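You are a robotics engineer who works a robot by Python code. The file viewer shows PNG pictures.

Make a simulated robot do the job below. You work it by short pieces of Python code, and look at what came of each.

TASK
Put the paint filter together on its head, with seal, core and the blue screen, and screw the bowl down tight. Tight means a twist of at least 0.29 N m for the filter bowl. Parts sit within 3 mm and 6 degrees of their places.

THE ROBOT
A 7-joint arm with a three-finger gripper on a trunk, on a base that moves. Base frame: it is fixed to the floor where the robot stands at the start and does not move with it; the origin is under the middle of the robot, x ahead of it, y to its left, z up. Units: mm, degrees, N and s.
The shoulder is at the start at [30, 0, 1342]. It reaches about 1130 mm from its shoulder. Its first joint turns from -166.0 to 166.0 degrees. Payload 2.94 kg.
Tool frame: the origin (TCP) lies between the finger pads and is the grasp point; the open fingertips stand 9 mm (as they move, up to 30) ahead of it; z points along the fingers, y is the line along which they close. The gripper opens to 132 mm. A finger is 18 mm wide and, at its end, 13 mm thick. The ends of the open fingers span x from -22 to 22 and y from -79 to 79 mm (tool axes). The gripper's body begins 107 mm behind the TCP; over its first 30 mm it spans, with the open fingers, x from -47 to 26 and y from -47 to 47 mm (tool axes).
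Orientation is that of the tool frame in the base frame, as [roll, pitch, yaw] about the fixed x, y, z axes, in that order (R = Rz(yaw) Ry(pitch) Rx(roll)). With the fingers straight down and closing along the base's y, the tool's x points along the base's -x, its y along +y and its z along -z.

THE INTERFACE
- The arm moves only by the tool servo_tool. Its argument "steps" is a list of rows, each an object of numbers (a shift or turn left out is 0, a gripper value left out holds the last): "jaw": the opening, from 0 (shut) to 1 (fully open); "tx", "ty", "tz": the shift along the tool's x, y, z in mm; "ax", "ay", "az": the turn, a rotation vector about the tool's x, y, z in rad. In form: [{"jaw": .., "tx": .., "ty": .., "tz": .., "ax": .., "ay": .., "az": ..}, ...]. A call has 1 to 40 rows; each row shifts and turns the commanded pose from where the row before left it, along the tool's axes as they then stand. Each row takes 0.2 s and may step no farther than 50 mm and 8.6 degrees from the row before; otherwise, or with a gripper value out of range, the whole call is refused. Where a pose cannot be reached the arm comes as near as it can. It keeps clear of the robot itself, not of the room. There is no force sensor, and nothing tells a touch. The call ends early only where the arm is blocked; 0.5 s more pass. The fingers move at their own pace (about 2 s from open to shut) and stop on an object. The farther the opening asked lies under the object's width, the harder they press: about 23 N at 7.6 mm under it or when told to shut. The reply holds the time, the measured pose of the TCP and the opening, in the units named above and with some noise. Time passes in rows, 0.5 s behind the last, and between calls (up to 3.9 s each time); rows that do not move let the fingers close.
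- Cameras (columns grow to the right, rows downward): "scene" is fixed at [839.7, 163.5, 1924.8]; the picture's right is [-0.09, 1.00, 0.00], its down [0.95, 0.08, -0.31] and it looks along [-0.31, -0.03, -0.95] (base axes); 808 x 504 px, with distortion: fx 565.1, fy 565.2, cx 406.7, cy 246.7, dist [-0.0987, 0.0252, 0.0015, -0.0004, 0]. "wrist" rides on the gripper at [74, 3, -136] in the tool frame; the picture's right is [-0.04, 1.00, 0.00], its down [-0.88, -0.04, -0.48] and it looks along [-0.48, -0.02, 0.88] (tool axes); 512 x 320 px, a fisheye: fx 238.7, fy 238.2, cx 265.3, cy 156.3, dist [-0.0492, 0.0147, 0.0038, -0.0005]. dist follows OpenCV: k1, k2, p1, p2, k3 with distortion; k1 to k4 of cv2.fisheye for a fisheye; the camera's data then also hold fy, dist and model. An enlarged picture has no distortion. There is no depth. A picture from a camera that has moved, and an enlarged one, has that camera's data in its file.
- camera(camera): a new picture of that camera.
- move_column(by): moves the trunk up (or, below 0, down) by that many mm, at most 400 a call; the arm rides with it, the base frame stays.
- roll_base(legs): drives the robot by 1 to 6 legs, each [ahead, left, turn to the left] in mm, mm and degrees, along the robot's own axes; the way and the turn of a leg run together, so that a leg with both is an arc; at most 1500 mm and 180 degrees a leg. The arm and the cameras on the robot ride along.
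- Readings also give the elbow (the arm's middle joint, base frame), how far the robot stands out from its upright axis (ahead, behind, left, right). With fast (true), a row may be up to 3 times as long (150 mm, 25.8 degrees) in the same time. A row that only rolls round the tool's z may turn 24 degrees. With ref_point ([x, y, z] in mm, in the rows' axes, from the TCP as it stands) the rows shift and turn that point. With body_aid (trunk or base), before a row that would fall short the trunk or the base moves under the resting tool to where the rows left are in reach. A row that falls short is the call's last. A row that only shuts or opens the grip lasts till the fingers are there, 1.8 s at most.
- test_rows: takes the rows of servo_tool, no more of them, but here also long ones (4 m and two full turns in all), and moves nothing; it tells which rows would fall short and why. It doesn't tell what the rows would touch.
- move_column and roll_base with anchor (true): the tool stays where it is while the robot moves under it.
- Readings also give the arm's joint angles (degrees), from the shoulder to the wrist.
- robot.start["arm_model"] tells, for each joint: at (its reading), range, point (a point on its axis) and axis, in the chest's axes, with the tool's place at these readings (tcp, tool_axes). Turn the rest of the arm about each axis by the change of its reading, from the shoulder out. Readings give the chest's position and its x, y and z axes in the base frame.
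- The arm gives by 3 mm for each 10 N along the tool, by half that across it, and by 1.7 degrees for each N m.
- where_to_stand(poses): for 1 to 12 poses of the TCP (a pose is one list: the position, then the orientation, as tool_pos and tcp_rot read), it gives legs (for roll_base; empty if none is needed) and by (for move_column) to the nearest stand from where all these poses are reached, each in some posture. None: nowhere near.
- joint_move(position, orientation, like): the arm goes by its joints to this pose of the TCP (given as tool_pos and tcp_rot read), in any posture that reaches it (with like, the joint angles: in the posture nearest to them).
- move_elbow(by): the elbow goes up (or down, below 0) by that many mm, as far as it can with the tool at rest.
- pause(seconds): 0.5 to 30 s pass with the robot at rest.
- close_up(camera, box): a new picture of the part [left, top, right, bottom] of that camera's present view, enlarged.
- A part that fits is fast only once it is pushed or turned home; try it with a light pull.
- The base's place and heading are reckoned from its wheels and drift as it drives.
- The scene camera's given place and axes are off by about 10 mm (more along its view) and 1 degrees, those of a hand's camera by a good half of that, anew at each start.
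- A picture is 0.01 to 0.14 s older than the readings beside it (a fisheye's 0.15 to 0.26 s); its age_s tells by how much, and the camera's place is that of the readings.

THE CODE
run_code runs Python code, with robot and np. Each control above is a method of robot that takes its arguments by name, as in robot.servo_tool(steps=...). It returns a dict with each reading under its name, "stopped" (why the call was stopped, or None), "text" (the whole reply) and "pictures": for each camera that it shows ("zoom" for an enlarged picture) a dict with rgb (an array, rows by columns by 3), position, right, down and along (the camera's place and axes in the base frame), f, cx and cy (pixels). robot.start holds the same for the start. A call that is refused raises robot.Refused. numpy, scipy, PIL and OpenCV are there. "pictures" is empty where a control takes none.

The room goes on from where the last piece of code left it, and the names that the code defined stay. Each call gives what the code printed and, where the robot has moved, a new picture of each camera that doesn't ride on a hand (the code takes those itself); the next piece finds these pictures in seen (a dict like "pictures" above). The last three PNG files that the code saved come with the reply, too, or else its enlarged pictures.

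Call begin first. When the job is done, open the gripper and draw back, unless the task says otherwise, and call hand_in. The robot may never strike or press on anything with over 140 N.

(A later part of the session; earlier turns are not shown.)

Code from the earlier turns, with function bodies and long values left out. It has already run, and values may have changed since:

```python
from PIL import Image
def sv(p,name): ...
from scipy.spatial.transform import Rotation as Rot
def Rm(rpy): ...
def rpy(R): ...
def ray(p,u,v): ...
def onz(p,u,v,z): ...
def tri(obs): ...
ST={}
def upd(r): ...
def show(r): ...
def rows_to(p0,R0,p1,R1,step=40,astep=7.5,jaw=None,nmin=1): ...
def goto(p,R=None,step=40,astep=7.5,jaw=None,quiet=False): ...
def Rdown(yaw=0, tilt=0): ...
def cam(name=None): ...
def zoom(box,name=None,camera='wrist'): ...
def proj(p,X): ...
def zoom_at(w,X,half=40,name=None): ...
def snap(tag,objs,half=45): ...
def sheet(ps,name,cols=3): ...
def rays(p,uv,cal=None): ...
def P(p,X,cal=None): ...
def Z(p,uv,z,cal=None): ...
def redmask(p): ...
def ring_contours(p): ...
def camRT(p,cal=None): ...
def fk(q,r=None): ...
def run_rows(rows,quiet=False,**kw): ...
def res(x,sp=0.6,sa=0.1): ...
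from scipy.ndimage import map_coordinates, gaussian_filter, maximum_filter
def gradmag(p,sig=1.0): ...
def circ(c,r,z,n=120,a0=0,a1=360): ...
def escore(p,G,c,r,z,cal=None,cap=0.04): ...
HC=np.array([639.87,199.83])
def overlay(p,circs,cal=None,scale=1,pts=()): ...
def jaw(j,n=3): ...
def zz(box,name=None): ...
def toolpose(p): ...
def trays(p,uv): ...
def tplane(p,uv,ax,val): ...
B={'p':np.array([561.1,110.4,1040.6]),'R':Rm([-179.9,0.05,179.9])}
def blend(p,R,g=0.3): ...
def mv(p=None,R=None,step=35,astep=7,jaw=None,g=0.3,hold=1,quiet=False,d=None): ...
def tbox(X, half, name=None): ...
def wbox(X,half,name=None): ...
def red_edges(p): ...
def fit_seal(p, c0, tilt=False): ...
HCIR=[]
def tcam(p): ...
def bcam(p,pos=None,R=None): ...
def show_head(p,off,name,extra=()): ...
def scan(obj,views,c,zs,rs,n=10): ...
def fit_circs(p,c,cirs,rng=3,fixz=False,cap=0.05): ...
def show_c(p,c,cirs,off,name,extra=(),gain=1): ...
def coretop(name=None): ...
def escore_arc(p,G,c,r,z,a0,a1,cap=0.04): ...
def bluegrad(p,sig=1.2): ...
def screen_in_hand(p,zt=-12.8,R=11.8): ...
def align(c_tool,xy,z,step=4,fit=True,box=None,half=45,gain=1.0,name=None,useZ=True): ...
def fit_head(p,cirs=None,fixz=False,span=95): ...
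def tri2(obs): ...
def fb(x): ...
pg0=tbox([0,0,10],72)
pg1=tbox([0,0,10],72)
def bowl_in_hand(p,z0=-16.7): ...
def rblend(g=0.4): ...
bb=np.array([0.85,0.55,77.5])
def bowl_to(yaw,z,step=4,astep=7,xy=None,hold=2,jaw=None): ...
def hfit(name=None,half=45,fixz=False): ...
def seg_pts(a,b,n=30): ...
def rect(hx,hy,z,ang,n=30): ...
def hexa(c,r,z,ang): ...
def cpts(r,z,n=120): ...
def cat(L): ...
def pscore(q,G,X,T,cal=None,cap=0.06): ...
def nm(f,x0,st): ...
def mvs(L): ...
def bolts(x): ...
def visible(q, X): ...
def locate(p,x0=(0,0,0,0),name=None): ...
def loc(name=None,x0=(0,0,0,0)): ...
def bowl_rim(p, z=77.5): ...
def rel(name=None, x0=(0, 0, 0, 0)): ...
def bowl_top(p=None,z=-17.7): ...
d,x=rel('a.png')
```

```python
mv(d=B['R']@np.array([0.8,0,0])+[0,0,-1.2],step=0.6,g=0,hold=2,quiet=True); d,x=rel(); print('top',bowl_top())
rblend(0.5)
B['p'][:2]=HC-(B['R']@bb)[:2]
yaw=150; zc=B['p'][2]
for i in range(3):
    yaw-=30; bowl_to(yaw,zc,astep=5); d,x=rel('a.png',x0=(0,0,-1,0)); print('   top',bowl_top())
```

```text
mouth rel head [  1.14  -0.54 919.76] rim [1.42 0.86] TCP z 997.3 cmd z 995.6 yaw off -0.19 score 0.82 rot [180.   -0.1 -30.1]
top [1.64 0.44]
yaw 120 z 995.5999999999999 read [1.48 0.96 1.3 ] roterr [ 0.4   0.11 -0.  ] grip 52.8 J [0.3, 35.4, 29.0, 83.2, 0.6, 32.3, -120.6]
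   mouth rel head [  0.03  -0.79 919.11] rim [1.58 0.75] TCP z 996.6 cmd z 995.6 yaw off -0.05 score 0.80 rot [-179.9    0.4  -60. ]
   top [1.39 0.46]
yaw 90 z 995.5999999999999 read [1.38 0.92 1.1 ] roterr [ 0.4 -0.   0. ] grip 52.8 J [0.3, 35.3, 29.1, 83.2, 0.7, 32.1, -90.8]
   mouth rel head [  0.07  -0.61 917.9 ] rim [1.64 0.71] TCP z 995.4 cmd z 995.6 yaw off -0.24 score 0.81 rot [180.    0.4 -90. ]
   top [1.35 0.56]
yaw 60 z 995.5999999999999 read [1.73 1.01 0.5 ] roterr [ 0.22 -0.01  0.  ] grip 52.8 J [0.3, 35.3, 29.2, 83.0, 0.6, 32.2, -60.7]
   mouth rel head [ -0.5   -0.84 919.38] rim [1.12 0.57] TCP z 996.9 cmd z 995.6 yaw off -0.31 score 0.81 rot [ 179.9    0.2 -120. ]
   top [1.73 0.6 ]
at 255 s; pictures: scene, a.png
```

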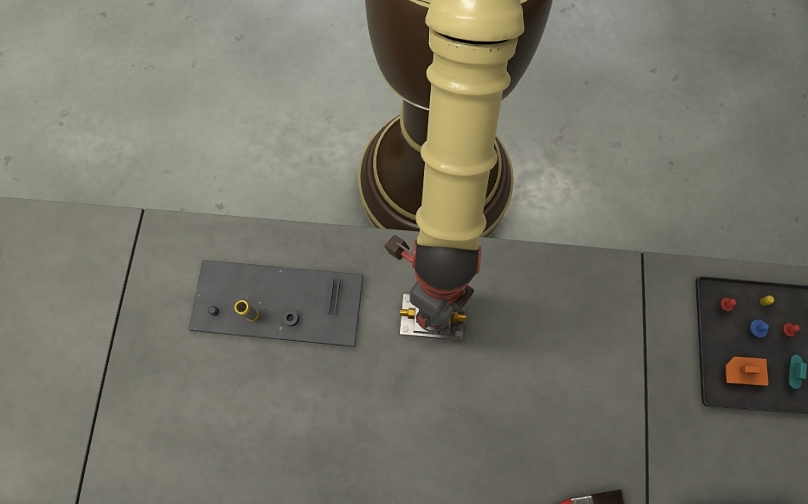

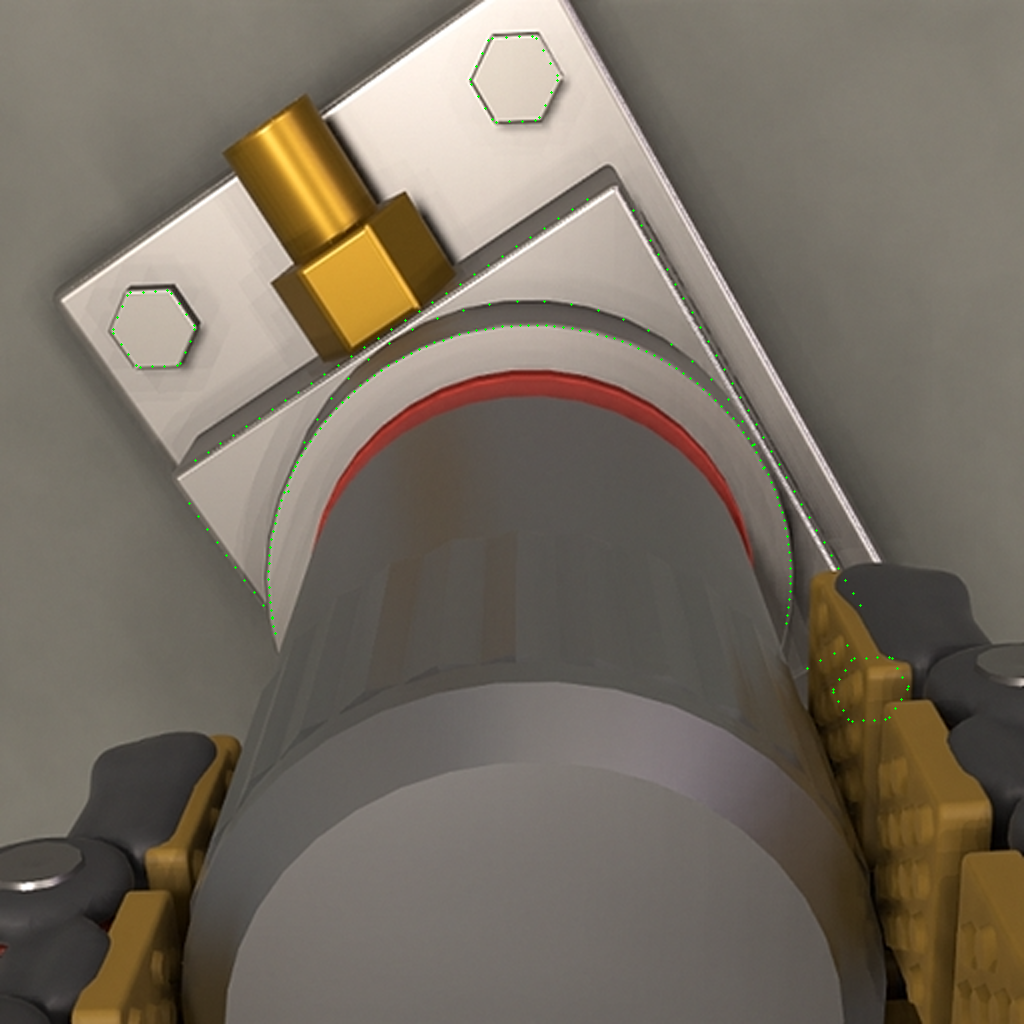

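```python
def strip():
    p=tbox([22,0,5],42); q=tcam(p)
    a=np.radians(np.arange(-60,60,0.2)); zs=np.arange(40,-16,-0.4)
    A,Zs=np.meshgrid(a,zs); X=np.c_[(1.2+27.0*np.cos(A)).ravel(),(0.5+27.0*np.sin(A)).ravel(),Zs.ravel()]
    uv=P(q,X); g=p['rgb'].astype(float).mean(2)
    S=map_coordinates(g,[uv[:,1],uv[:,0]],order=1).reshape(A.shape)
    S=S-gaussian_filter(S,(25,25)); return np.clip(128+S*12,0,255).astype(np.uint8)
STR=[strip()]
for i in range(7):
    yaw-=30; zc-=0.3; bowl_to(yaw,round(zc,2),astep=6); d,x=rel('a.png',x0=(0,0,-1,0)); STR.append(strip())
    if x[2]<-4: print('load rising'); break
sheet([np.dstack([s]*3) for s in STR],'b.png',1)
```

```text
yaw 30 z 995.3 read [2.02 1.32 0.6 ] roterr [-0.25  0.43  0.  ] grip 52.8 J [0.2, 35.7, 29.1, 82.4, -0.2, 33.0, -30.0]
   mouth rel head [ -0.61  -0.49 919.03] rim [1.08 0.58] TCP z 996.5 cmd z 995.3 yaw off -0.11 score 0.86 rot [-180.    -0.5 -150. ]
yaw 0 z 995.0 read [2.08 0.42 1.  ] roterr [ 0.1  0.3 -0.1] grip 52.8 J [0.3, 35.4, 29.4, 82.6, 0.3, 32.6, -0.3]
   mouth rel head [ -0.39  -0.11 917.49] rim [1.16 0.59] TCP z 995.0 cmd z 995.0 yaw off 0.09 score 0.83 rot [179.9  -0.3 179.9]
yaw -30 z 994.7 read [2.17 0.37 1.1 ] roterr [0.14 0.04 0.1 ] grip 52.8 J [0.5, 35.3, 29.5, 82.6, 0.5, 32.5, 29.1]
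   mouth rel head [ -0.68   0.24 919.78] rim [1.18 0.61] TCP z 997.3 cmd z 994.7 yaw off -0.33 score 0.80 rot [179.9  -0.1 150.1]
yaw -60 z 994.4 read [0.98 0.98 0.2 ] roterr [0.48 0.16 0.3 ] grip 52.8 J [0.5, 35.2, 29.7, 82.6, 0.7, 32.4, 58.7]
   mouth rel head [ -0.65   0.58 918.1 ] rim [1.06 0.63] TCP z 995.6 cmd z 994.4 yaw off -0.24 score 0.74 rot [179.9  -0.5 120.3]
yaw -90 z 994.1 read [1.08 1.02 0.2 ] roterr [0.2 0.2 0.1] grip 52.8 J [0.4, 35.2, 29.8, 82.5, 0.5, 32.5, 89.2]
   mouth rel head [ -0.08   0.52 915.2 ] rim [1.19 0.8 ] TCP z 992.7 cmd z 994.1 yaw off -0.09 score 0.79 rot [-179.8   -0.2   90.1]
yaw -120 z 993.8 read [2.43 0.53 0.6 ] roterr [0.32 0.16 0.1 ] grip 52.8 J [0.5, 35.2, 29.9, 82.4, 0.7, 32.4, 119.0]
   mouth rel head [ -0.28   0.12 915.27] rim [1.13 0.89] TCP z 992.8 cmd z 993.8 yaw off 0.11 score 0.69 rot [-179.7   -0.2   60.1]
yaw -150 z 993.5 read [2.44 0.52 0.7 ] roterr [0.17 0.1  0.1 ] grip 52.8 J [0.3, 35.0, 30.1, 82.4, 0.4, 32.4, 149.3]
   mouth rel head [ -1.77  -1.15 916.26] rim [1.43 0.88] TCP z 993.8 cmd z 993.5 yaw off -0.37 score 0.63 rot [-179.8    0.    30.1]
at 266 s; pictures: scene, a.png, b.png
```

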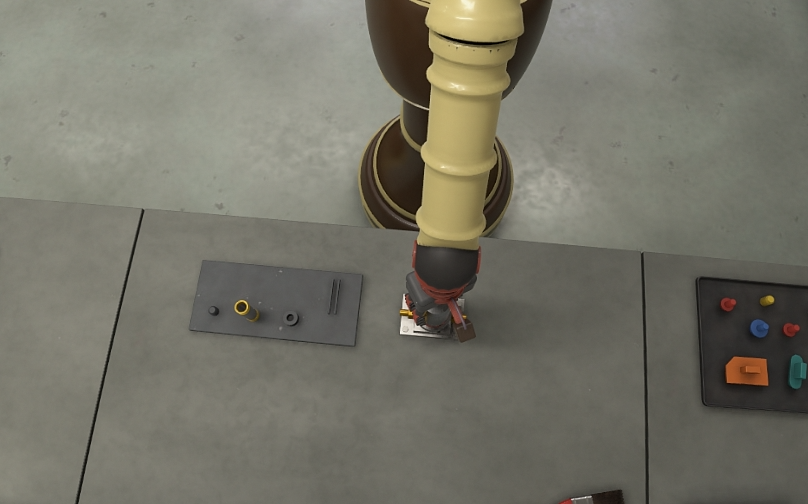

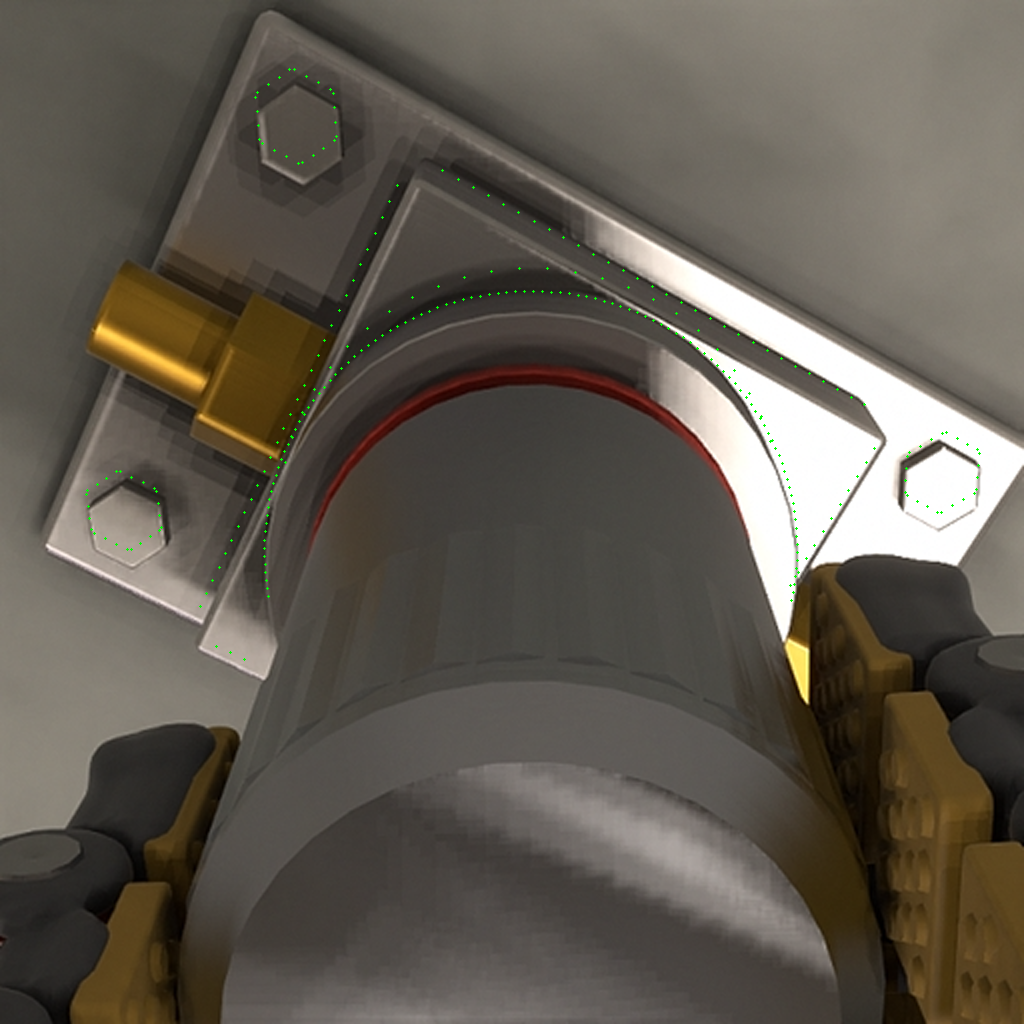

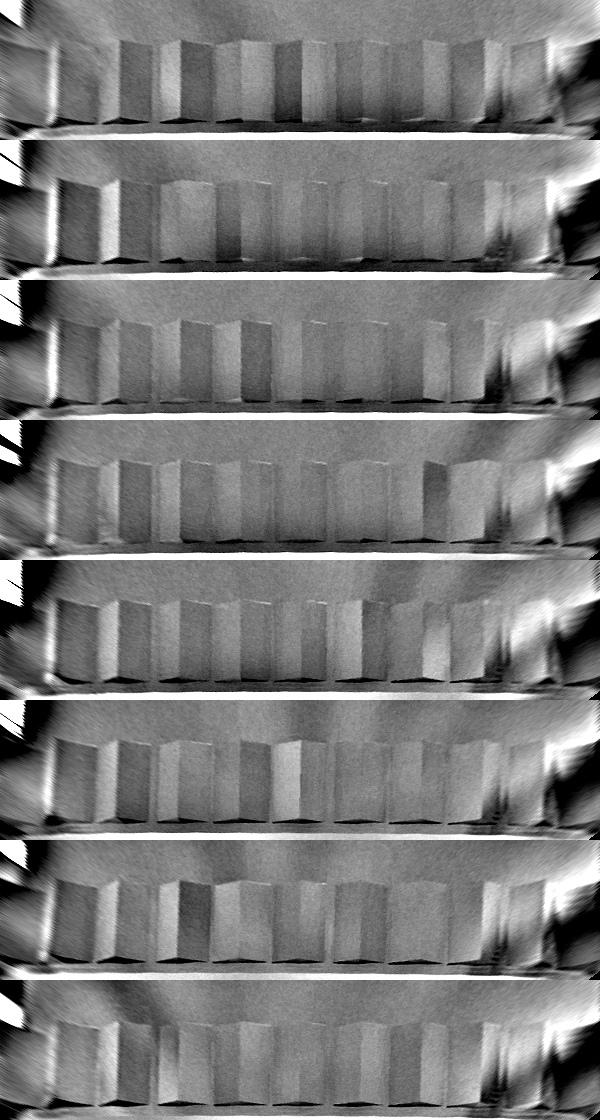

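```python
zc=994.0
bowl_to(-150,zc,hold=1)
r=jaw(76/132,3); show(r); print('top',bowl_top(),bowl_rim(tbox([15,0,77],35)))
for yw in (-75,0,75,150): 
    bowl_to(yw,zc,astep=8,hold=0 if yw!=150 else 2); rblend(0.2)
d,x=rel('a.png'); print('top',bowl_top(),bowl_in_hand(tbox([0,0,10],72))[0])
```

```text
yaw -150 z 994.0 read [2.44 0.52 0.2 ] roterr [0.17 0.1  0.1 ] grip 52.8 J [0.3, 35.0, 30.1, 82.4, 0.4, 32.4, 149.3]
t 267.8 pos [641.4, 200.8, 992.0] rot [-179.9, -0.1, 30.0] grip 75.6 J [0.3, 35.0, 30.2, 82.6, 0.3, 31.8, 149.5] stopped None
top [-0.29 -0.25] (array([-0.06,  0.09]), np.float64(0.0342555718061182), 21)
yaw -75 z 994.0 read [ 3.74  0.63 -3.1 ] roterr [0.07 0.12 0.3 ] grip 75.6 J [0.4, 35.0, 30.5, 82.1, 0.2, 32.2, 74.2]
yaw 0 z 994.0 read [ 1.98  0.02 -1.9 ] roterr [-0.  -0.   0.1] grip 75.6 J [0.4, 34.8, 30.8, 81.9, 0.4, 32.2, -0.8]
yaw 75 z 994.0 read [ 2.98 -0.31 -1.8 ] roterr [ 0.08  0.29 -0.2 ] grip 75.6 J [0.3, 35.4, 31.0, 81.4, 0.4, 32.0, -75.4]
yaw 150 z 994.0 read [ 2.79  0.17 -0.3 ] roterr [ 0.09 -0.05  0.  ] grip 75.6 J [0.3, 35.1, 31.5, 81.4, 0.3, 31.8, -150.4]
   mouth rel head [  0.29  -0.52 916.02] rim [-0.1   0.82] TCP z 993.5 cmd z 994.0 yaw off -0.14 score 0.81 rot [-179.9    0.   -30. ]
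top [-0.58  0.5 ] [  0.19   0.58 -19.63]
at 278 s; pictures: scene, a.png
```

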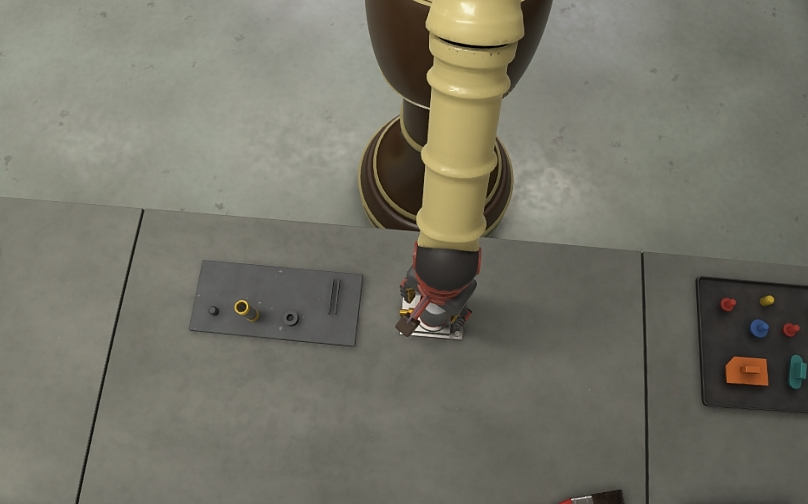

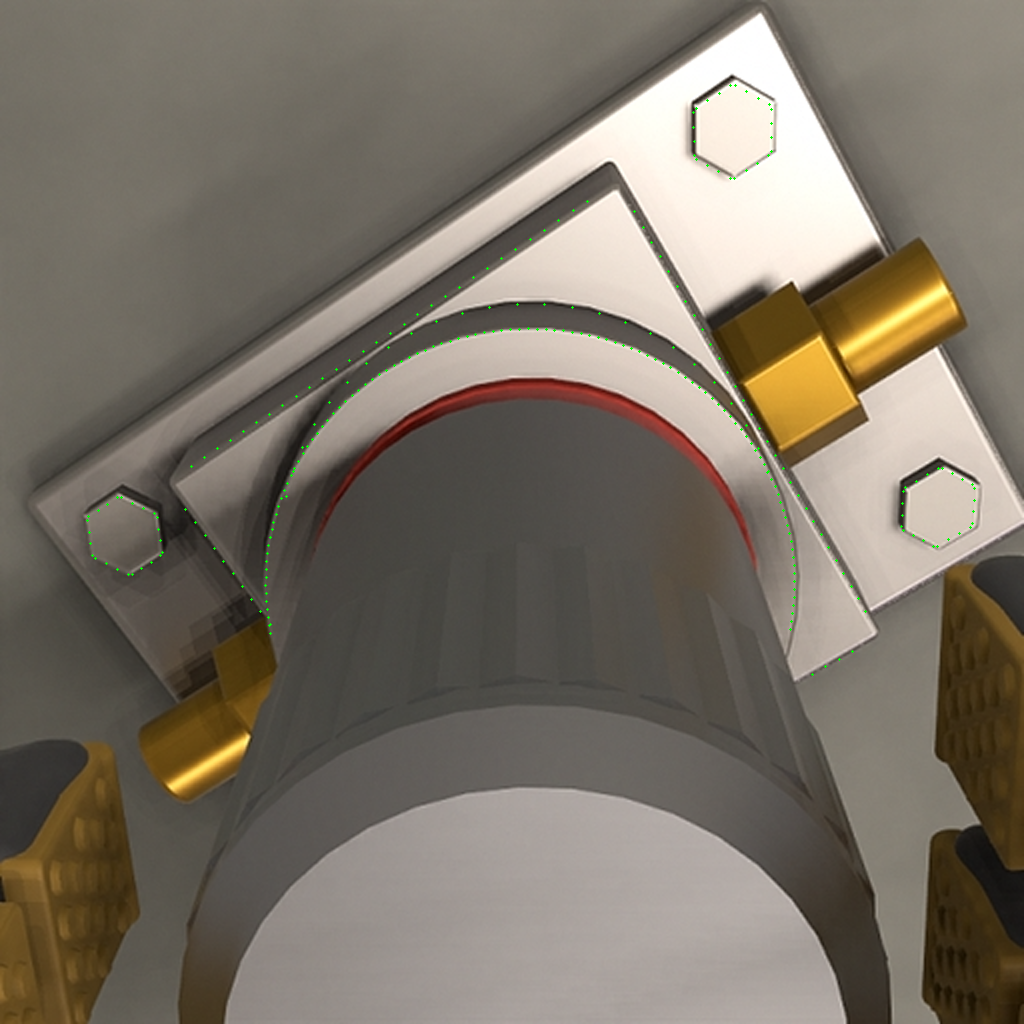

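```python
def phase(S):
    a=np.arange(-60,60,0.2); m=(a>-30)&(a<30)
    band=S[105:135].astype(float)
    d=np.clip(gaussian_filter(band,(4,0.5))-band,0,None)   # thin dark lines (rib ends)
    c=(d[:,m]-d[:,m].mean(1,keepdims=True))@np.exp(2j*np.pi*a[m]/12)
    k=np.argmax(np.convolve(abs(c),np.ones(3),'same')); cc=c[max(0,k-1):k+2].sum()
    return np.angle(cc)*12/2/np.pi
print([round(phase(s),1) for s in STR])
def turn_to(yw,z,astep=6):
    R=Rdown(yw); t=np.r_[HC,0]-R@bb
    r=mv([t[0],t[1],z],R,astep=astep,hold=2,g=0,quiet=True)
    S=strip(); e=np.degrees(Rot.from_matrix(ST['R']@R.T).as_rotvec())
    print('yaw',yw,'z %.1f'%z,'read',ST['p']-B['p'],'roterr',e,'grip',r['grip_width'],'J7',r['joint angles'][6],'rib %.1f'%phase(S),r['stopped'] or '')
    return S,e
r=jaw(60/132,1); r=jaw(44/132,3); show(r)
STR=[strip()]; ph0=phase(STR[0]); print(ph0,bowl_in_hand(tbox([0,0,10],72))[0])
yaw=150
for i in range(10):
    yaw-=30; zc-=0.3; S,e=turn_to(yaw,zc); STR.append(S)
    if abs(e[2])>0.8 or abs((phase(S)-ph0+6)%12-6)>2.5: print('resistance or slip'); break
sheet([np.dstack([s]*3) for s in STR],'b.png',2)
d,x=rel('a.png')
```

```text
[np.float64(-0.9), np.float64(-0.6), np.float64(1.3), np.float64(0.6), np.float64(0.5), np.float64(-0.3), np.float64(-0.5), np.float64(-0.5)]
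t 280.1 pos [641.7, 200.2, 992.1] rot [179.8, 0.0, -30.0] grip 52.9 J [0.1, 35.1, 31.6, 81.4, -0.2, 31.6, -149.9] stopped None
-0.08809896556070708 [  0.48   0.22 -20.33]
yaw 120 z 993.7 read [ 1.68 -0.74 -1.8 ] roterr [-0.14  0.04  0.1 ] grip 52.9 J7 -120.0 rib 0.3 
yaw 90 z 993.4 read [ 1.18 -0.58 -1.7 ] roterr [0.1 0.3 0. ] grip 52.7 J7 -90.2 rib 0.3 
yaw 60 z 993.1 read [ 0.53 -1.09 -2.1 ] roterr [-0.04  0.14 -0.1 ] grip 52.7 J7 -60.3 rib -0.3 
yaw 30 z 992.8 read [ 0.32 -0.58 -2.  ] roterr [ 0.12  0.19 -0.1 ] grip 52.7 J7 -30.6 rib 0.3 
yaw 0 z 992.5 read [ 0.38 -0.08 -1.8 ] roterr [ 0.3 -0.  -0. ] grip 52.7 J7 -0.8 rib 0.2 
yaw -30 z 992.2 read [ 0.77  0.37 -1.4 ] roterr [ 0.42  0.33 -0.1 ] grip 52.7 J7 29.0 rib 0.3 
yaw -60 z 991.9 read [ 1.28  0.48 -1.4 ] roterr [ 0.22  0.01 -0.2 ] grip 52.7 J7 59.5 rib 0.3 
yaw -90 z 991.6 read [ 1.68  0.32 -1.3 ] roterr [0.2 0.  0.1] grip 52.7 J7 89.2 rib -0.3 
yaw -120 z 991.3 read [ 2.23  0.23 -0.5 ] roterr [ 0.22 -0.01 -0.1 ] grip 52.7 J7 119.4 rib -0.5 
yaw -150 z 991.0 read [ 2.24 -0.18 -0.4 ] roterr [ 0.14 -0.04 -0.1 ] grip 52.7 J7 149.8 rib 0.2 
   mouth rel head [ -2.28  -1.48 911.24] rim [-0.1   0.19] TCP z 988.7 cmd z 991.0 yaw off -0.33 score 0.63 rot [-179.9   -0.1   29.9]
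at 296 s; pictures: scene, b.png, a.png
```

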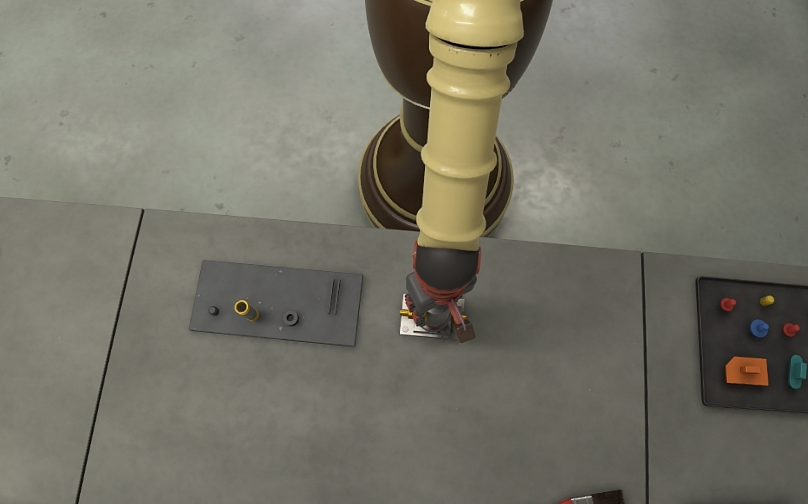

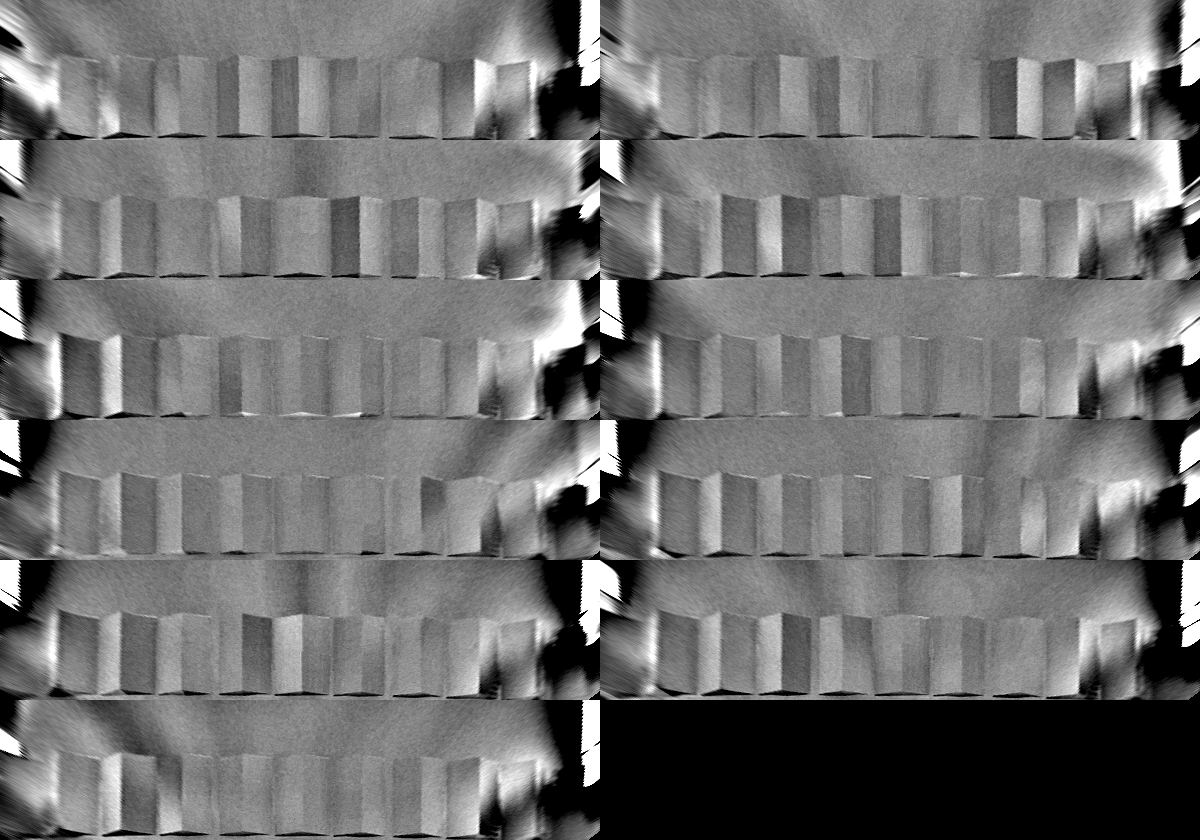

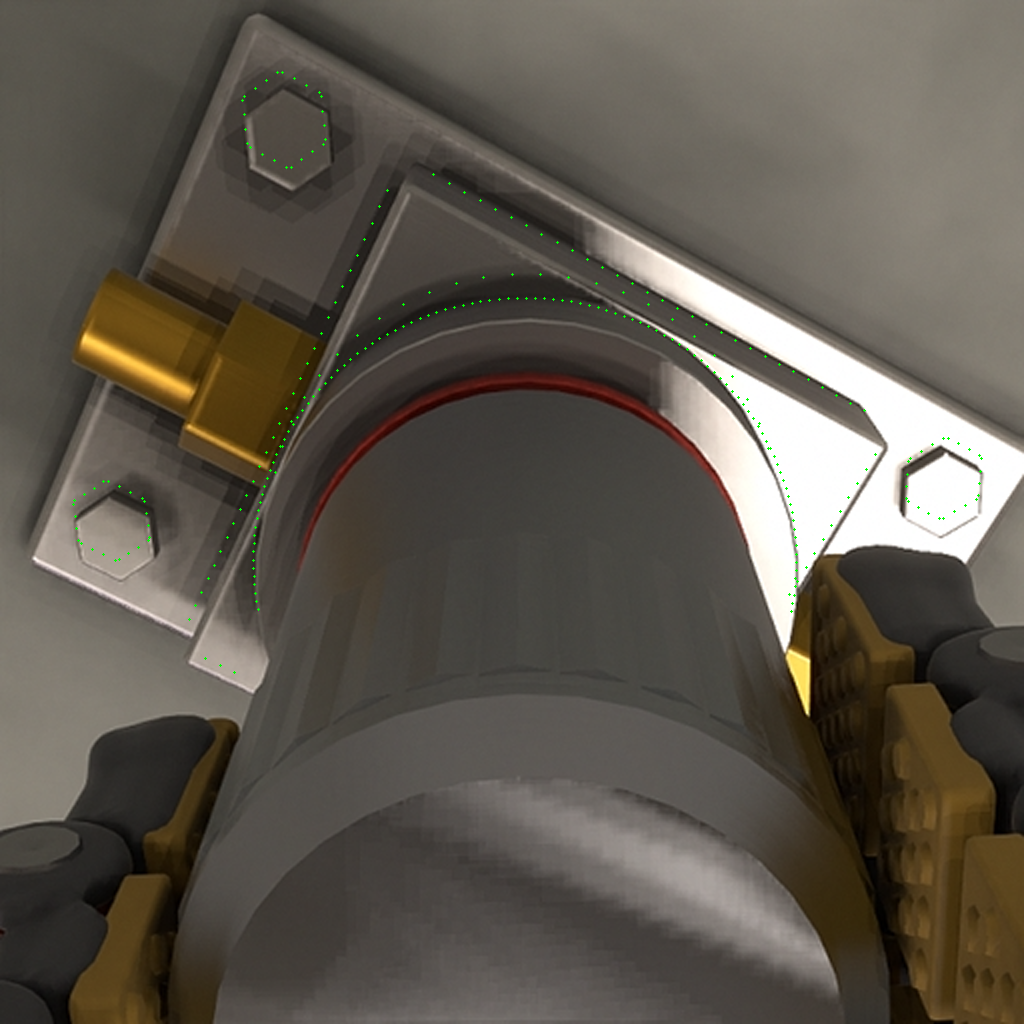

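```python
r=jaw(80/132,2)
mv(d=[0,0,62],step=15,g=0,quiet=True)
mv(None,Rdown(-75),astep=8,g=0,quiet=True,hold=0); mv(None,Rdown(0),astep=8,g=0,quiet=True,jaw=1); rblend()
def side_view(name):
    mv([520,200,1052],Rdown(),g=0,quiet=True); rblend()
    mv([520,200,975],Rdown(),g=0,hold=3); rblend()
    p=wbox([*HC,945],52); off,sc=fit_head(p,cirs=[HCIR[1],HCIR[1],(27.5,904.0),(27.5,907.4),(32.5,888.6)],span=75); print(off,sc)
    q=bcam(p); G=gradmag(p,1.2); c=HC+off[:2]
    zs=np.arange(905,925,0.1); s=[escore_arc(q,G,c,26.7,z+off[2],130,230,0.05) for z in zs]
    print('mouth candidates',[(round(zs[i],1),round(s[i],2)) for i in range(1,len(zs)-1) if s[i]>s[i-1] and s[i]>=s[i+1] and s[i]>0.3])
    zs=np.arange(998,1020,0.1); s=[escore(q,G,c,22.72,z+off[2],cap=0.05) for z in zs]; zt=zs[np.argmax(s)]; print('top',zt,max(s))
    Image.fromarray(overlay(q,[(c,32.5,904+off[2]),(c,22.72,zt+off[2])],scale=2)).save(name)
    return p,off
p,off=side_view('a.png')
wbox([HC[0]-25,HC[1],912],24,'b.png');
```

```text
t 306.6 aim [520. 200. 975.] err [ 2.5  0.8 -4. ] rot err [ 0.3  0.1 -0. ] grip 131.8 J [0.4, 22.0, 41.5, 95.9, 1.1, 20.3, -1.4]
[-1.01 -0.28  3.4 ] 4.194829779273528
mouth candidates [(np.float64(906.4), np.float64(0.94)), (np.float64(907.2), np.float64(0.78)), (np.float64(908.3), np.float64(0.92)), (np.float64(909.8), np.float64(0.88)), (np.float64(912.9), np.float64(1.0))]
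top 1001.9000000000009 0.2666876800424641
at 307 s; pictures: scene, a.png, b.png
```

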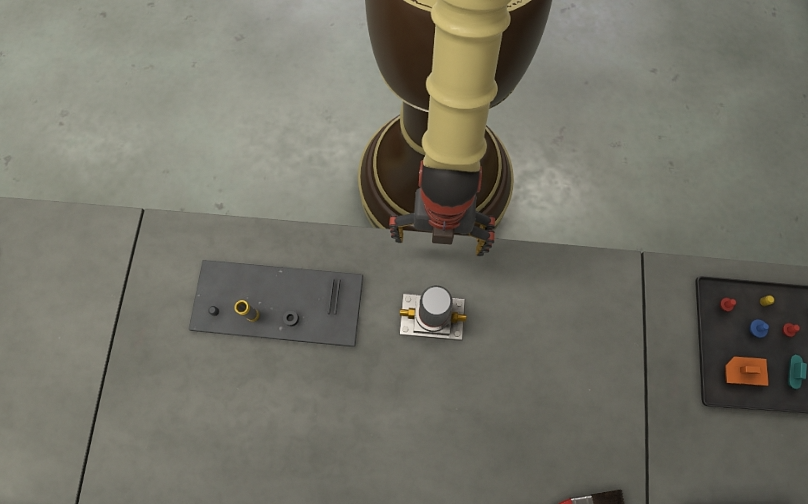

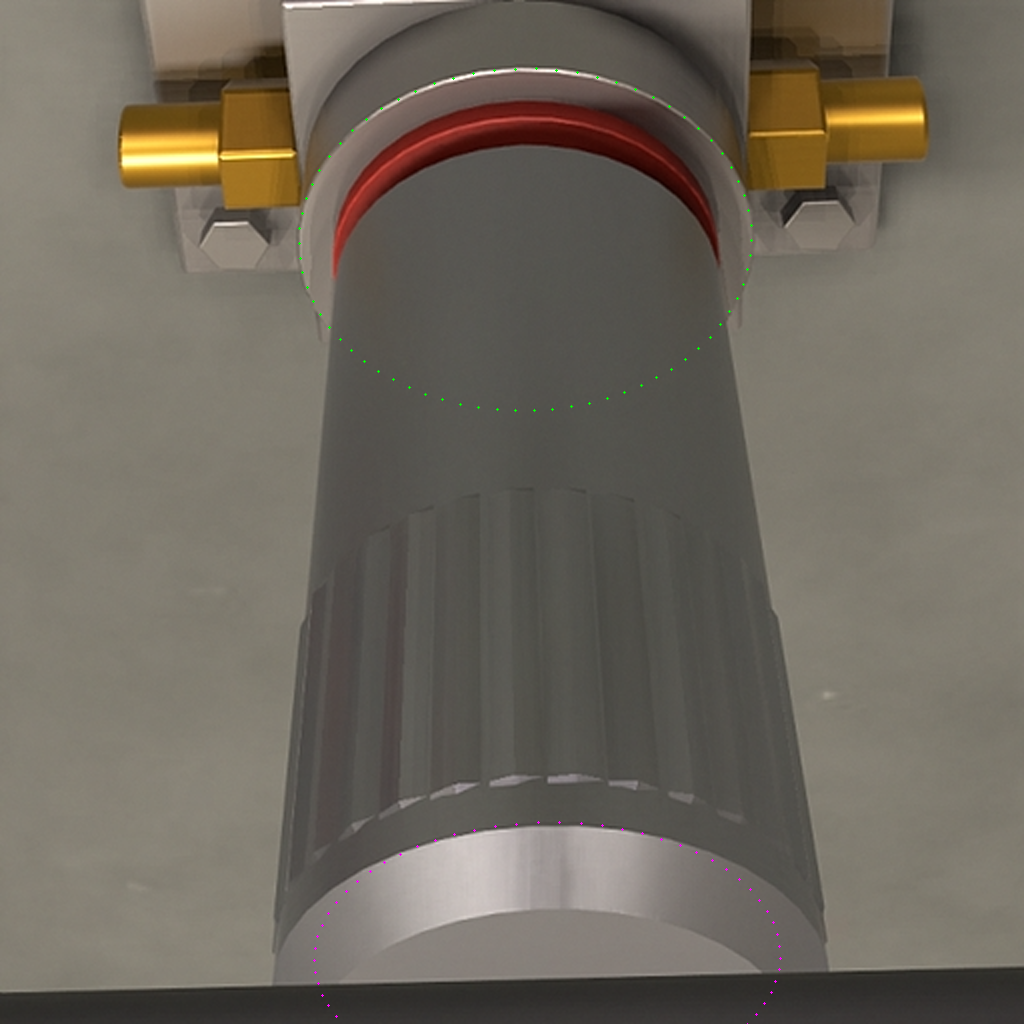

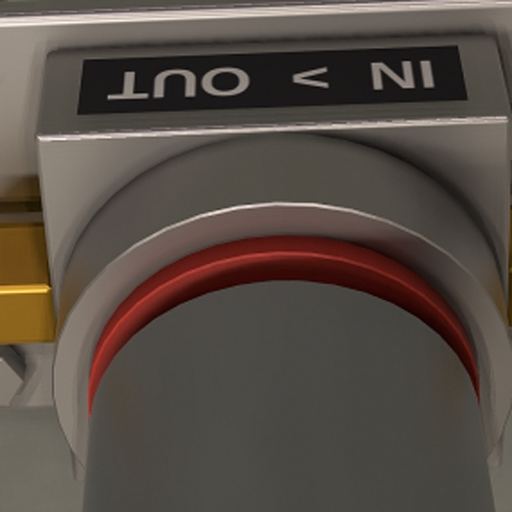

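```python
B['p']=B['p']-off
def regrip_from_above(z):
    mv([520,200,1055],Rdown(),g=0,quiet=True)
    bowl_to(0,1055,step=30,jaw=80/132,hold=0); rblend(0.2)
    bowl_to(75,1055,astep=8,hold=0); bowl_to(150,1055,astep=8); rblend()
    p,x=loc(); B['p']=B['p']-np.r_[x[:2],0.5*x[2]]
    bowl_to(150,z,step=10,hold=3); rblend()
    p,x=loc('a.png'); B['p']=B['p']-np.r_[0,0,0.7*x[2]]
    print('bowl in tool',bowl_in_hand(tbox([0,0,10],72))[0], 'head in tool',B['R'].T@(np.r_[HC+x[:2],B['p'][2]]-B['p']))
    return x
x=regrip_from_above(991)
```

```text
yaw 0 z 1055 read [ 2.28 -0.28 -0.6 ] roterr [ 0.2 -0.   0. ] grip 79.5 J [0.4, 27.2, 31.5, 82.9, 0.5, 38.0, -0.7]
yaw 75 z 1055 read [ 0.58  0.89 -0.3 ] roterr [-0.1   0.03 -0.5 ] grip 79.5 J [0.1, 27.0, 31.7, 82.8, 0.0, 38.0, -74.7]
yaw 150 z 1055 read [0.99 1.07 0.7 ] roterr [-0.1  -0.17  0.1 ] grip 79.5 J [0.1, 26.7, 31.9, 82.9, 0.0, 38.0, -150.2]
   head off [ 0.08  0.04 -1.16  0.37] score 0.84 => TCP z 1056.2
yaw 150 z 991 read [-0.71  1.17 -0.3 ] roterr [-0.1  -0.17  0.  ] grip 79.5 J [0.1, 32.2, 34.1, 80.5, 0.0, 32.7, -150.0]
   head off [ 0.7  -0.42  0.73 -0.16] score 0.81 => TCP z 990.3
bowl in tool [  2.84   0.54 -20.56] head in tool [1.66 0.56 0.  ]
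at 318 s; pictures: scene, a.png
```

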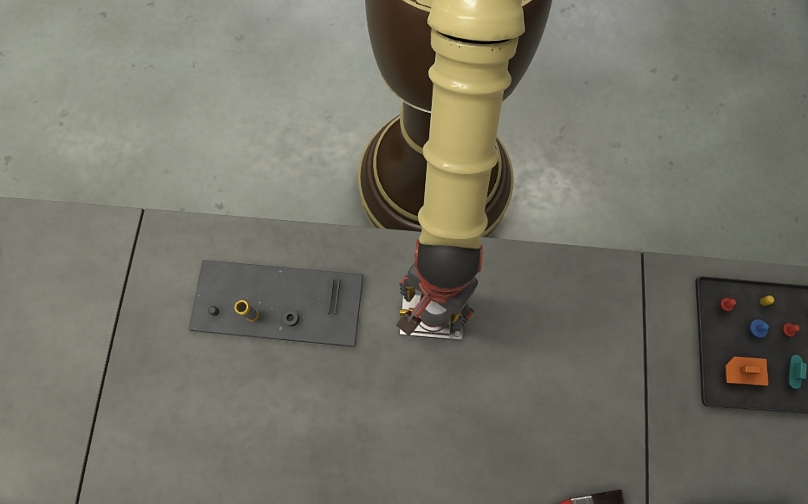

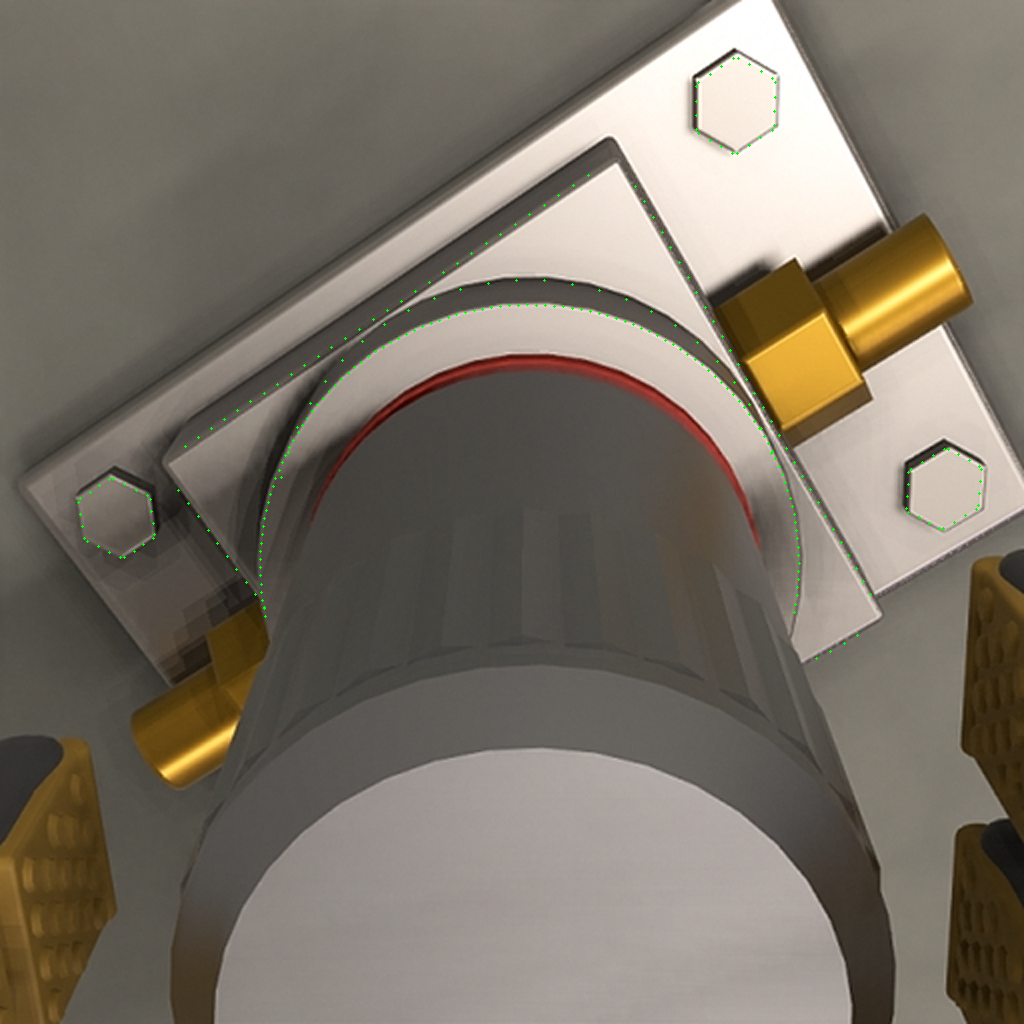

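```python
def strip():
    p=tbox([22,0,2],42); q=tcam(p)
    a=np.radians(np.arange(-60,60,0.2)); zs=np.arange(34,-22,-0.4)
    A,Zs=np.meshgrid(a,zs); X=np.c_[(1.0+27.0*np.cos(A)).ravel(),(0.5+27.0*np.sin(A)).ravel(),Zs.ravel()]
    uv=P(q,X); g=p['rgb'].astype(float).mean(2)
    S=map_coordinates(g,[uv[:,1],uv[:,0]],order=1).reshape(A.shape)
    S=S-gaussian_filter(S,(25,25)); return np.clip(128+S*12,0,255).astype(np.uint8)
def phase(S):
    # rib crest angle (mod 12 deg) from the wall's vertical edges: crests are single edges, the grooves have two
    a=np.arange(-60,60,0.2); m=(a>-30)&(a<30)
    band=S[70:138].astype(float)
    d=np.abs(gaussian_filter(band,(3,0.5))-gaussian_filter(band,(0.5,0.5)))
    c=(d[:,m]-d[:,m].mean(1,keepdims=True))@np.exp(2j*np.pi*a[m]/12)
    k=np.argmax(np.convolve(abs(c),np.ones(5),'same')); cc=c[max(0,k-2):k+3].sum()
    return np.angle(cc)*12/2/np.pi
mv(d=B['R']@np.array([1.4,0,0])+[0,0,1],step=0.7,g=0,hold=2,quiet=True,jaw=62/132)
B['p'][:2]=HC-(B['R']@bb)[:2]; zc=B['p'][2]
r=jaw(44/132,3); show(r)
def stroke(n,dy=30,dz=0.24,name='b.png'):
    global yaw,zc,STR
    STR=[strip()]; ph0=phase(STR[0]); print('rib0 %.1f'%ph0,bowl_in_hand(tbox([0,0,10],72),-19)[0])
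    for i in range(n):
        yaw-=dy; zc-=dz; S,e=turn_to(yaw,zc); STR.append(S)
        if abs(e[2])>0.8 or abs((phase(S)-ph0+6)%12-6)>2.5: print('resistance or slip'); break
    sheet([np.dstack([s]*3) for s in STR],name,2)
yaw=150; stroke(10)
```

```text
t 321.1 pos [641.8, 201.1, 990.9] rot [-180.0, 0.1, -30.1] grip 53.2 J [0.2, 32.5, 33.8, 80.1, 0.0, 33.4, -150.0] stopped None
rib0 1.7 [  0.75   0.4  -18.63]
yaw 120 z 991.3 read [1.58 0.26 0.85] roterr [ 0.12  0.19 -0.3 ] grip 53.2 J7 -120.2 rib 2.0 
yaw 90 z 991.0 read [1.18 0.32 0.89] roterr [ 0.2  0.2 -0.3] grip 53.2 J7 -90.2 rib 1.8 
yaw 60 z 990.8 read [0.83 0.61 0.93] roterr [ 0.1   0.17 -0.3 ] grip 53.2 J7 -60.0 rib 1.1 
yaw 30 z 990.5 read [1.32 1.52 0.37] roterr [-0.01  0.22 -0.3 ] grip 53.2 J7 -30.3 rib 1.0 
yaw 0 z 990.3 read [1.28 1.82 0.51] roterr [ 0.3  0.1 -0.4] grip 53.2 J7 -0.5 rib 1.4 
yaw -30 z 990.1 read [1.77 2.07 0.55] roterr [ 0.52  0.5  -0.3 ] grip 53.2 J7 29.1 rib 0.9 
yaw -60 z 989.8 read [1.88 2.38 0.59] roterr [ 0.4   0.11 -0.6 ] grip 53.2 J7 59.5 rib 0.5 
yaw -90 z 989.6 read [2.68 1.52 1.73] roterr [ 0.5 -0.  -0.2] grip 53.2 J7 88.7 rib 0.5 
yaw -120 z 989.3 read [2.93 1.33 1.87] roterr [ 0.26 -0.15 -0.3 ] grip 53.2 J7 119.1 rib 0.5 
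yaw -150 z 989.1 read [3.14 1.12 1.91] roterr [ 0.24 -0.21 -0.3 ] grip 53.2 J7 149.8 rib 1.0
at 337 s; pictures: scene, b.png
```

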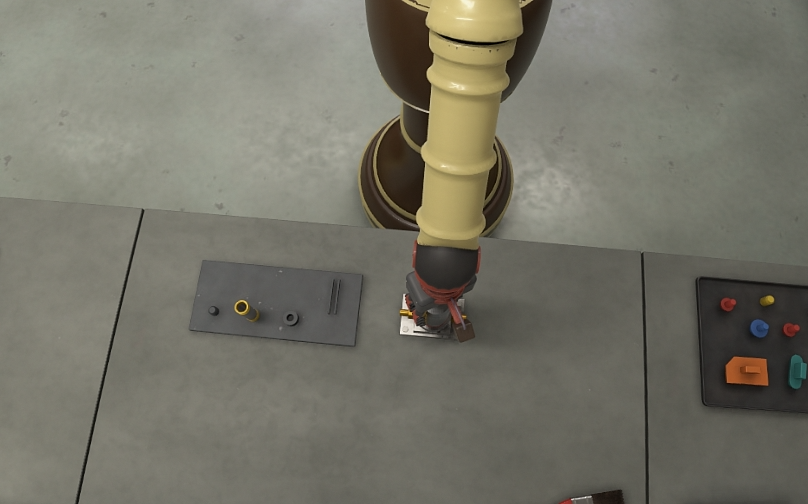

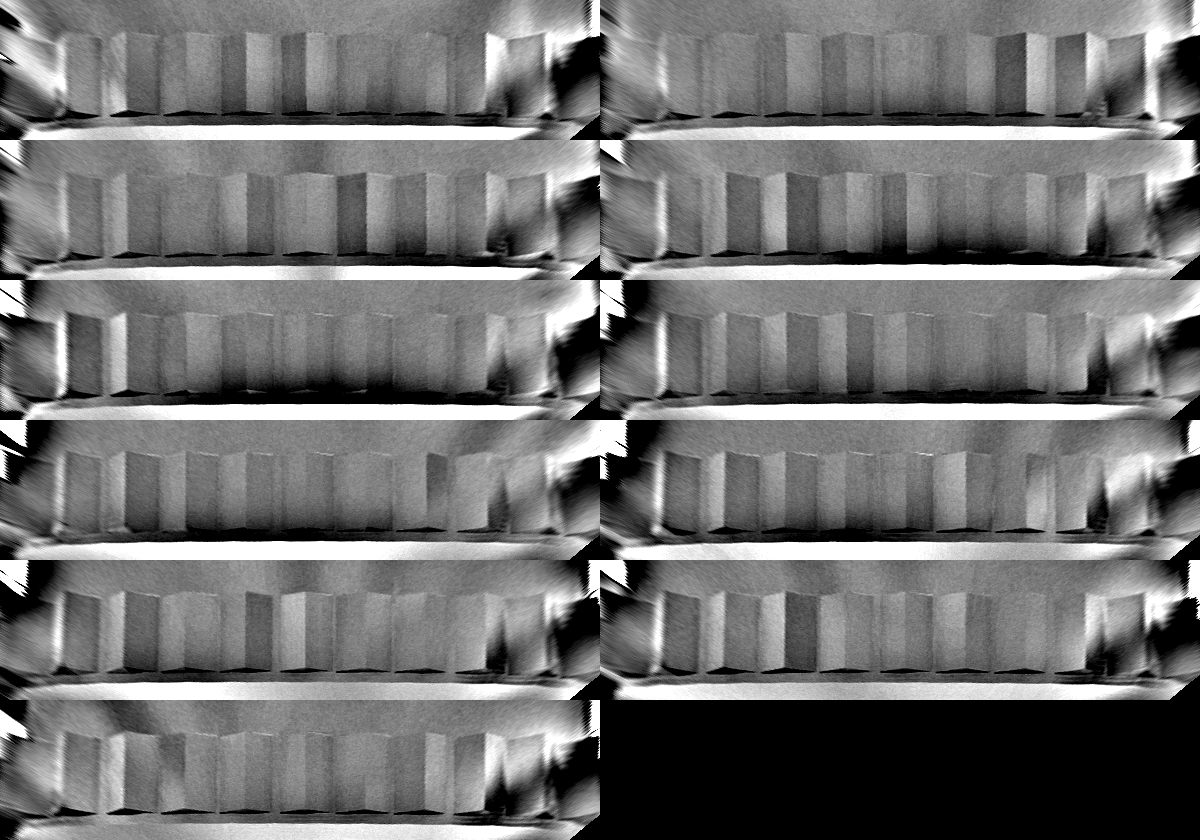

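```python
def rewind():
    global yaw,zc
    r=jaw(76/132,2)
    for yw in (-75,0,75,150):
        if yw>yaw: mv(np.r_[HC-(Rdown(yw)@bb)[:2],zc],Rdown(yw),astep=8,hold=0 if yw!=150 else 2,g=0,quiet=True); rblend(0.2)
    yaw=150
    t=bowl_in_hand(tbox([0,0,10],72),-19)[0]; print('bowl in tool',t)
    dd=np.array([t[0]-1.1,t[1]-0.45,0]); dd[2]=t[2]+18.5
    mv(d=B['R']@(dd*[0.8,0.8,0.7]),step=0.7,g=0,hold=1,quiet=True,jaw=61/132)
    B['p'][:2]=HC-(B['R']@bb)[:2]; zc=B['p'][2]
    r=jaw(44/132,3); show(r)
rewind(); stroke(16,dy=18,dz=0.13)
p=tbox([20,0,80],30,'a.png')
```

```text
bowl in tool [  1.27   0.25 -17.87]
t 350.3 pos [641.4, 200.9, 991.4] rot [180.0, 0.4, -30.0] grip 52.8 J [0.3, 32.2, 34.5, 79.4, 0.4, 33.8, -150.5] stopped None
rib0 2.4 [  0.79   0.43 -17.13]
yaw 132 z 988.5 read [2.19 0.67 3.18] roterr [ 0.15  0.13 -0.3 ] grip 52.8 J7 -132.4 rib 2.4 
yaw 114 z 988.4 read [2.07 0.57 3.21] roterr [ 0.31  0.03 -0.3 ] grip 52.8 J7 -114.3 rib 2.3 
yaw 96 z 988.3 read [1.97 0.67 3.24] roterr [0.2  0.02 0.1 ] grip 52.8 J7 -96.6 rib 2.1 
yaw 78 z 988.1 read [ 1.22 -0.25  3.17] roterr [ 0.1  -0.02 -0.1 ] grip 52.8 J7 -78.3 rib 2.0 
yaw 60 z 988.0 read [ 1.23 -0.19  3.2 ] roterr [ 0.05  0.09 -0.3 ] grip 52.8 J7 -60.1 rib 1.5 
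yaw 42 z 987.9 read [ 1.13 -0.19  3.23] roterr [ 0.29  0.13 -0.2 ] grip 52.8 J7 -42.6 rib 1.4 
yaw 24 z 987.7 read [1.63 0.73 3.06] roterr [ 0.1   0.26 -0.  ] grip 52.8 J7 -24.4 rib 1.7 
yaw 6 z 987.6 read [1.53 0.73 3.09] roterr [ 0.18  0.22 -0.3 ] grip 52.8 J7 -6.5 rib 2.3 
yaw -12 z 987.5 read [1.81 0.78 3.12] roterr [ 0.28  0.35 -0.2 ] grip 52.8 J7 11.2 rib 2.3 
yaw -30 z 987.4 read [2.57 1.27 2.65] roterr [ 0.47  0.42 -0.1 ] grip 52.8 J7 28.7 rib 1.5 
yaw -48 z 987.2 read [2.47 1.27 2.68] roterr [ 0.36  0.05 -0.2 ] grip 52.8 J7 47.2 rib 1.2 
yaw -66 z 987.1 read [1.89 0.97 3.21] roterr [ 0.22 -0.01 -0.  ] grip 52.8 J7 65.4 rib 0.8 
yaw -84 z 987.0 read [1.99 0.77 3.24] roterr [ 0.41 -0.06  0.1 ] grip 52.8 J7 82.4 rib 1.3 
yaw -102 z 986.8 read [2.04 0.69 3.37] roterr [ 0.51 -0.01 -0.2 ] grip 52.8 J7 100.9 rib 0.9 
yaw -120 z 986.7 read [1.83 0.33 2.3 ] roterr [ 0.31 -0.06  0.  ] grip 52.8 J7 119.1 rib 0.6 
yaw -138 z 986.6 read [1.83 0.33 2.43] roterr [ 0.14 -0.01 -0.1 ] grip 52.8 J7 137.5 rib 1.3
at 370 s; pictures: scene, b.png, a.png
```

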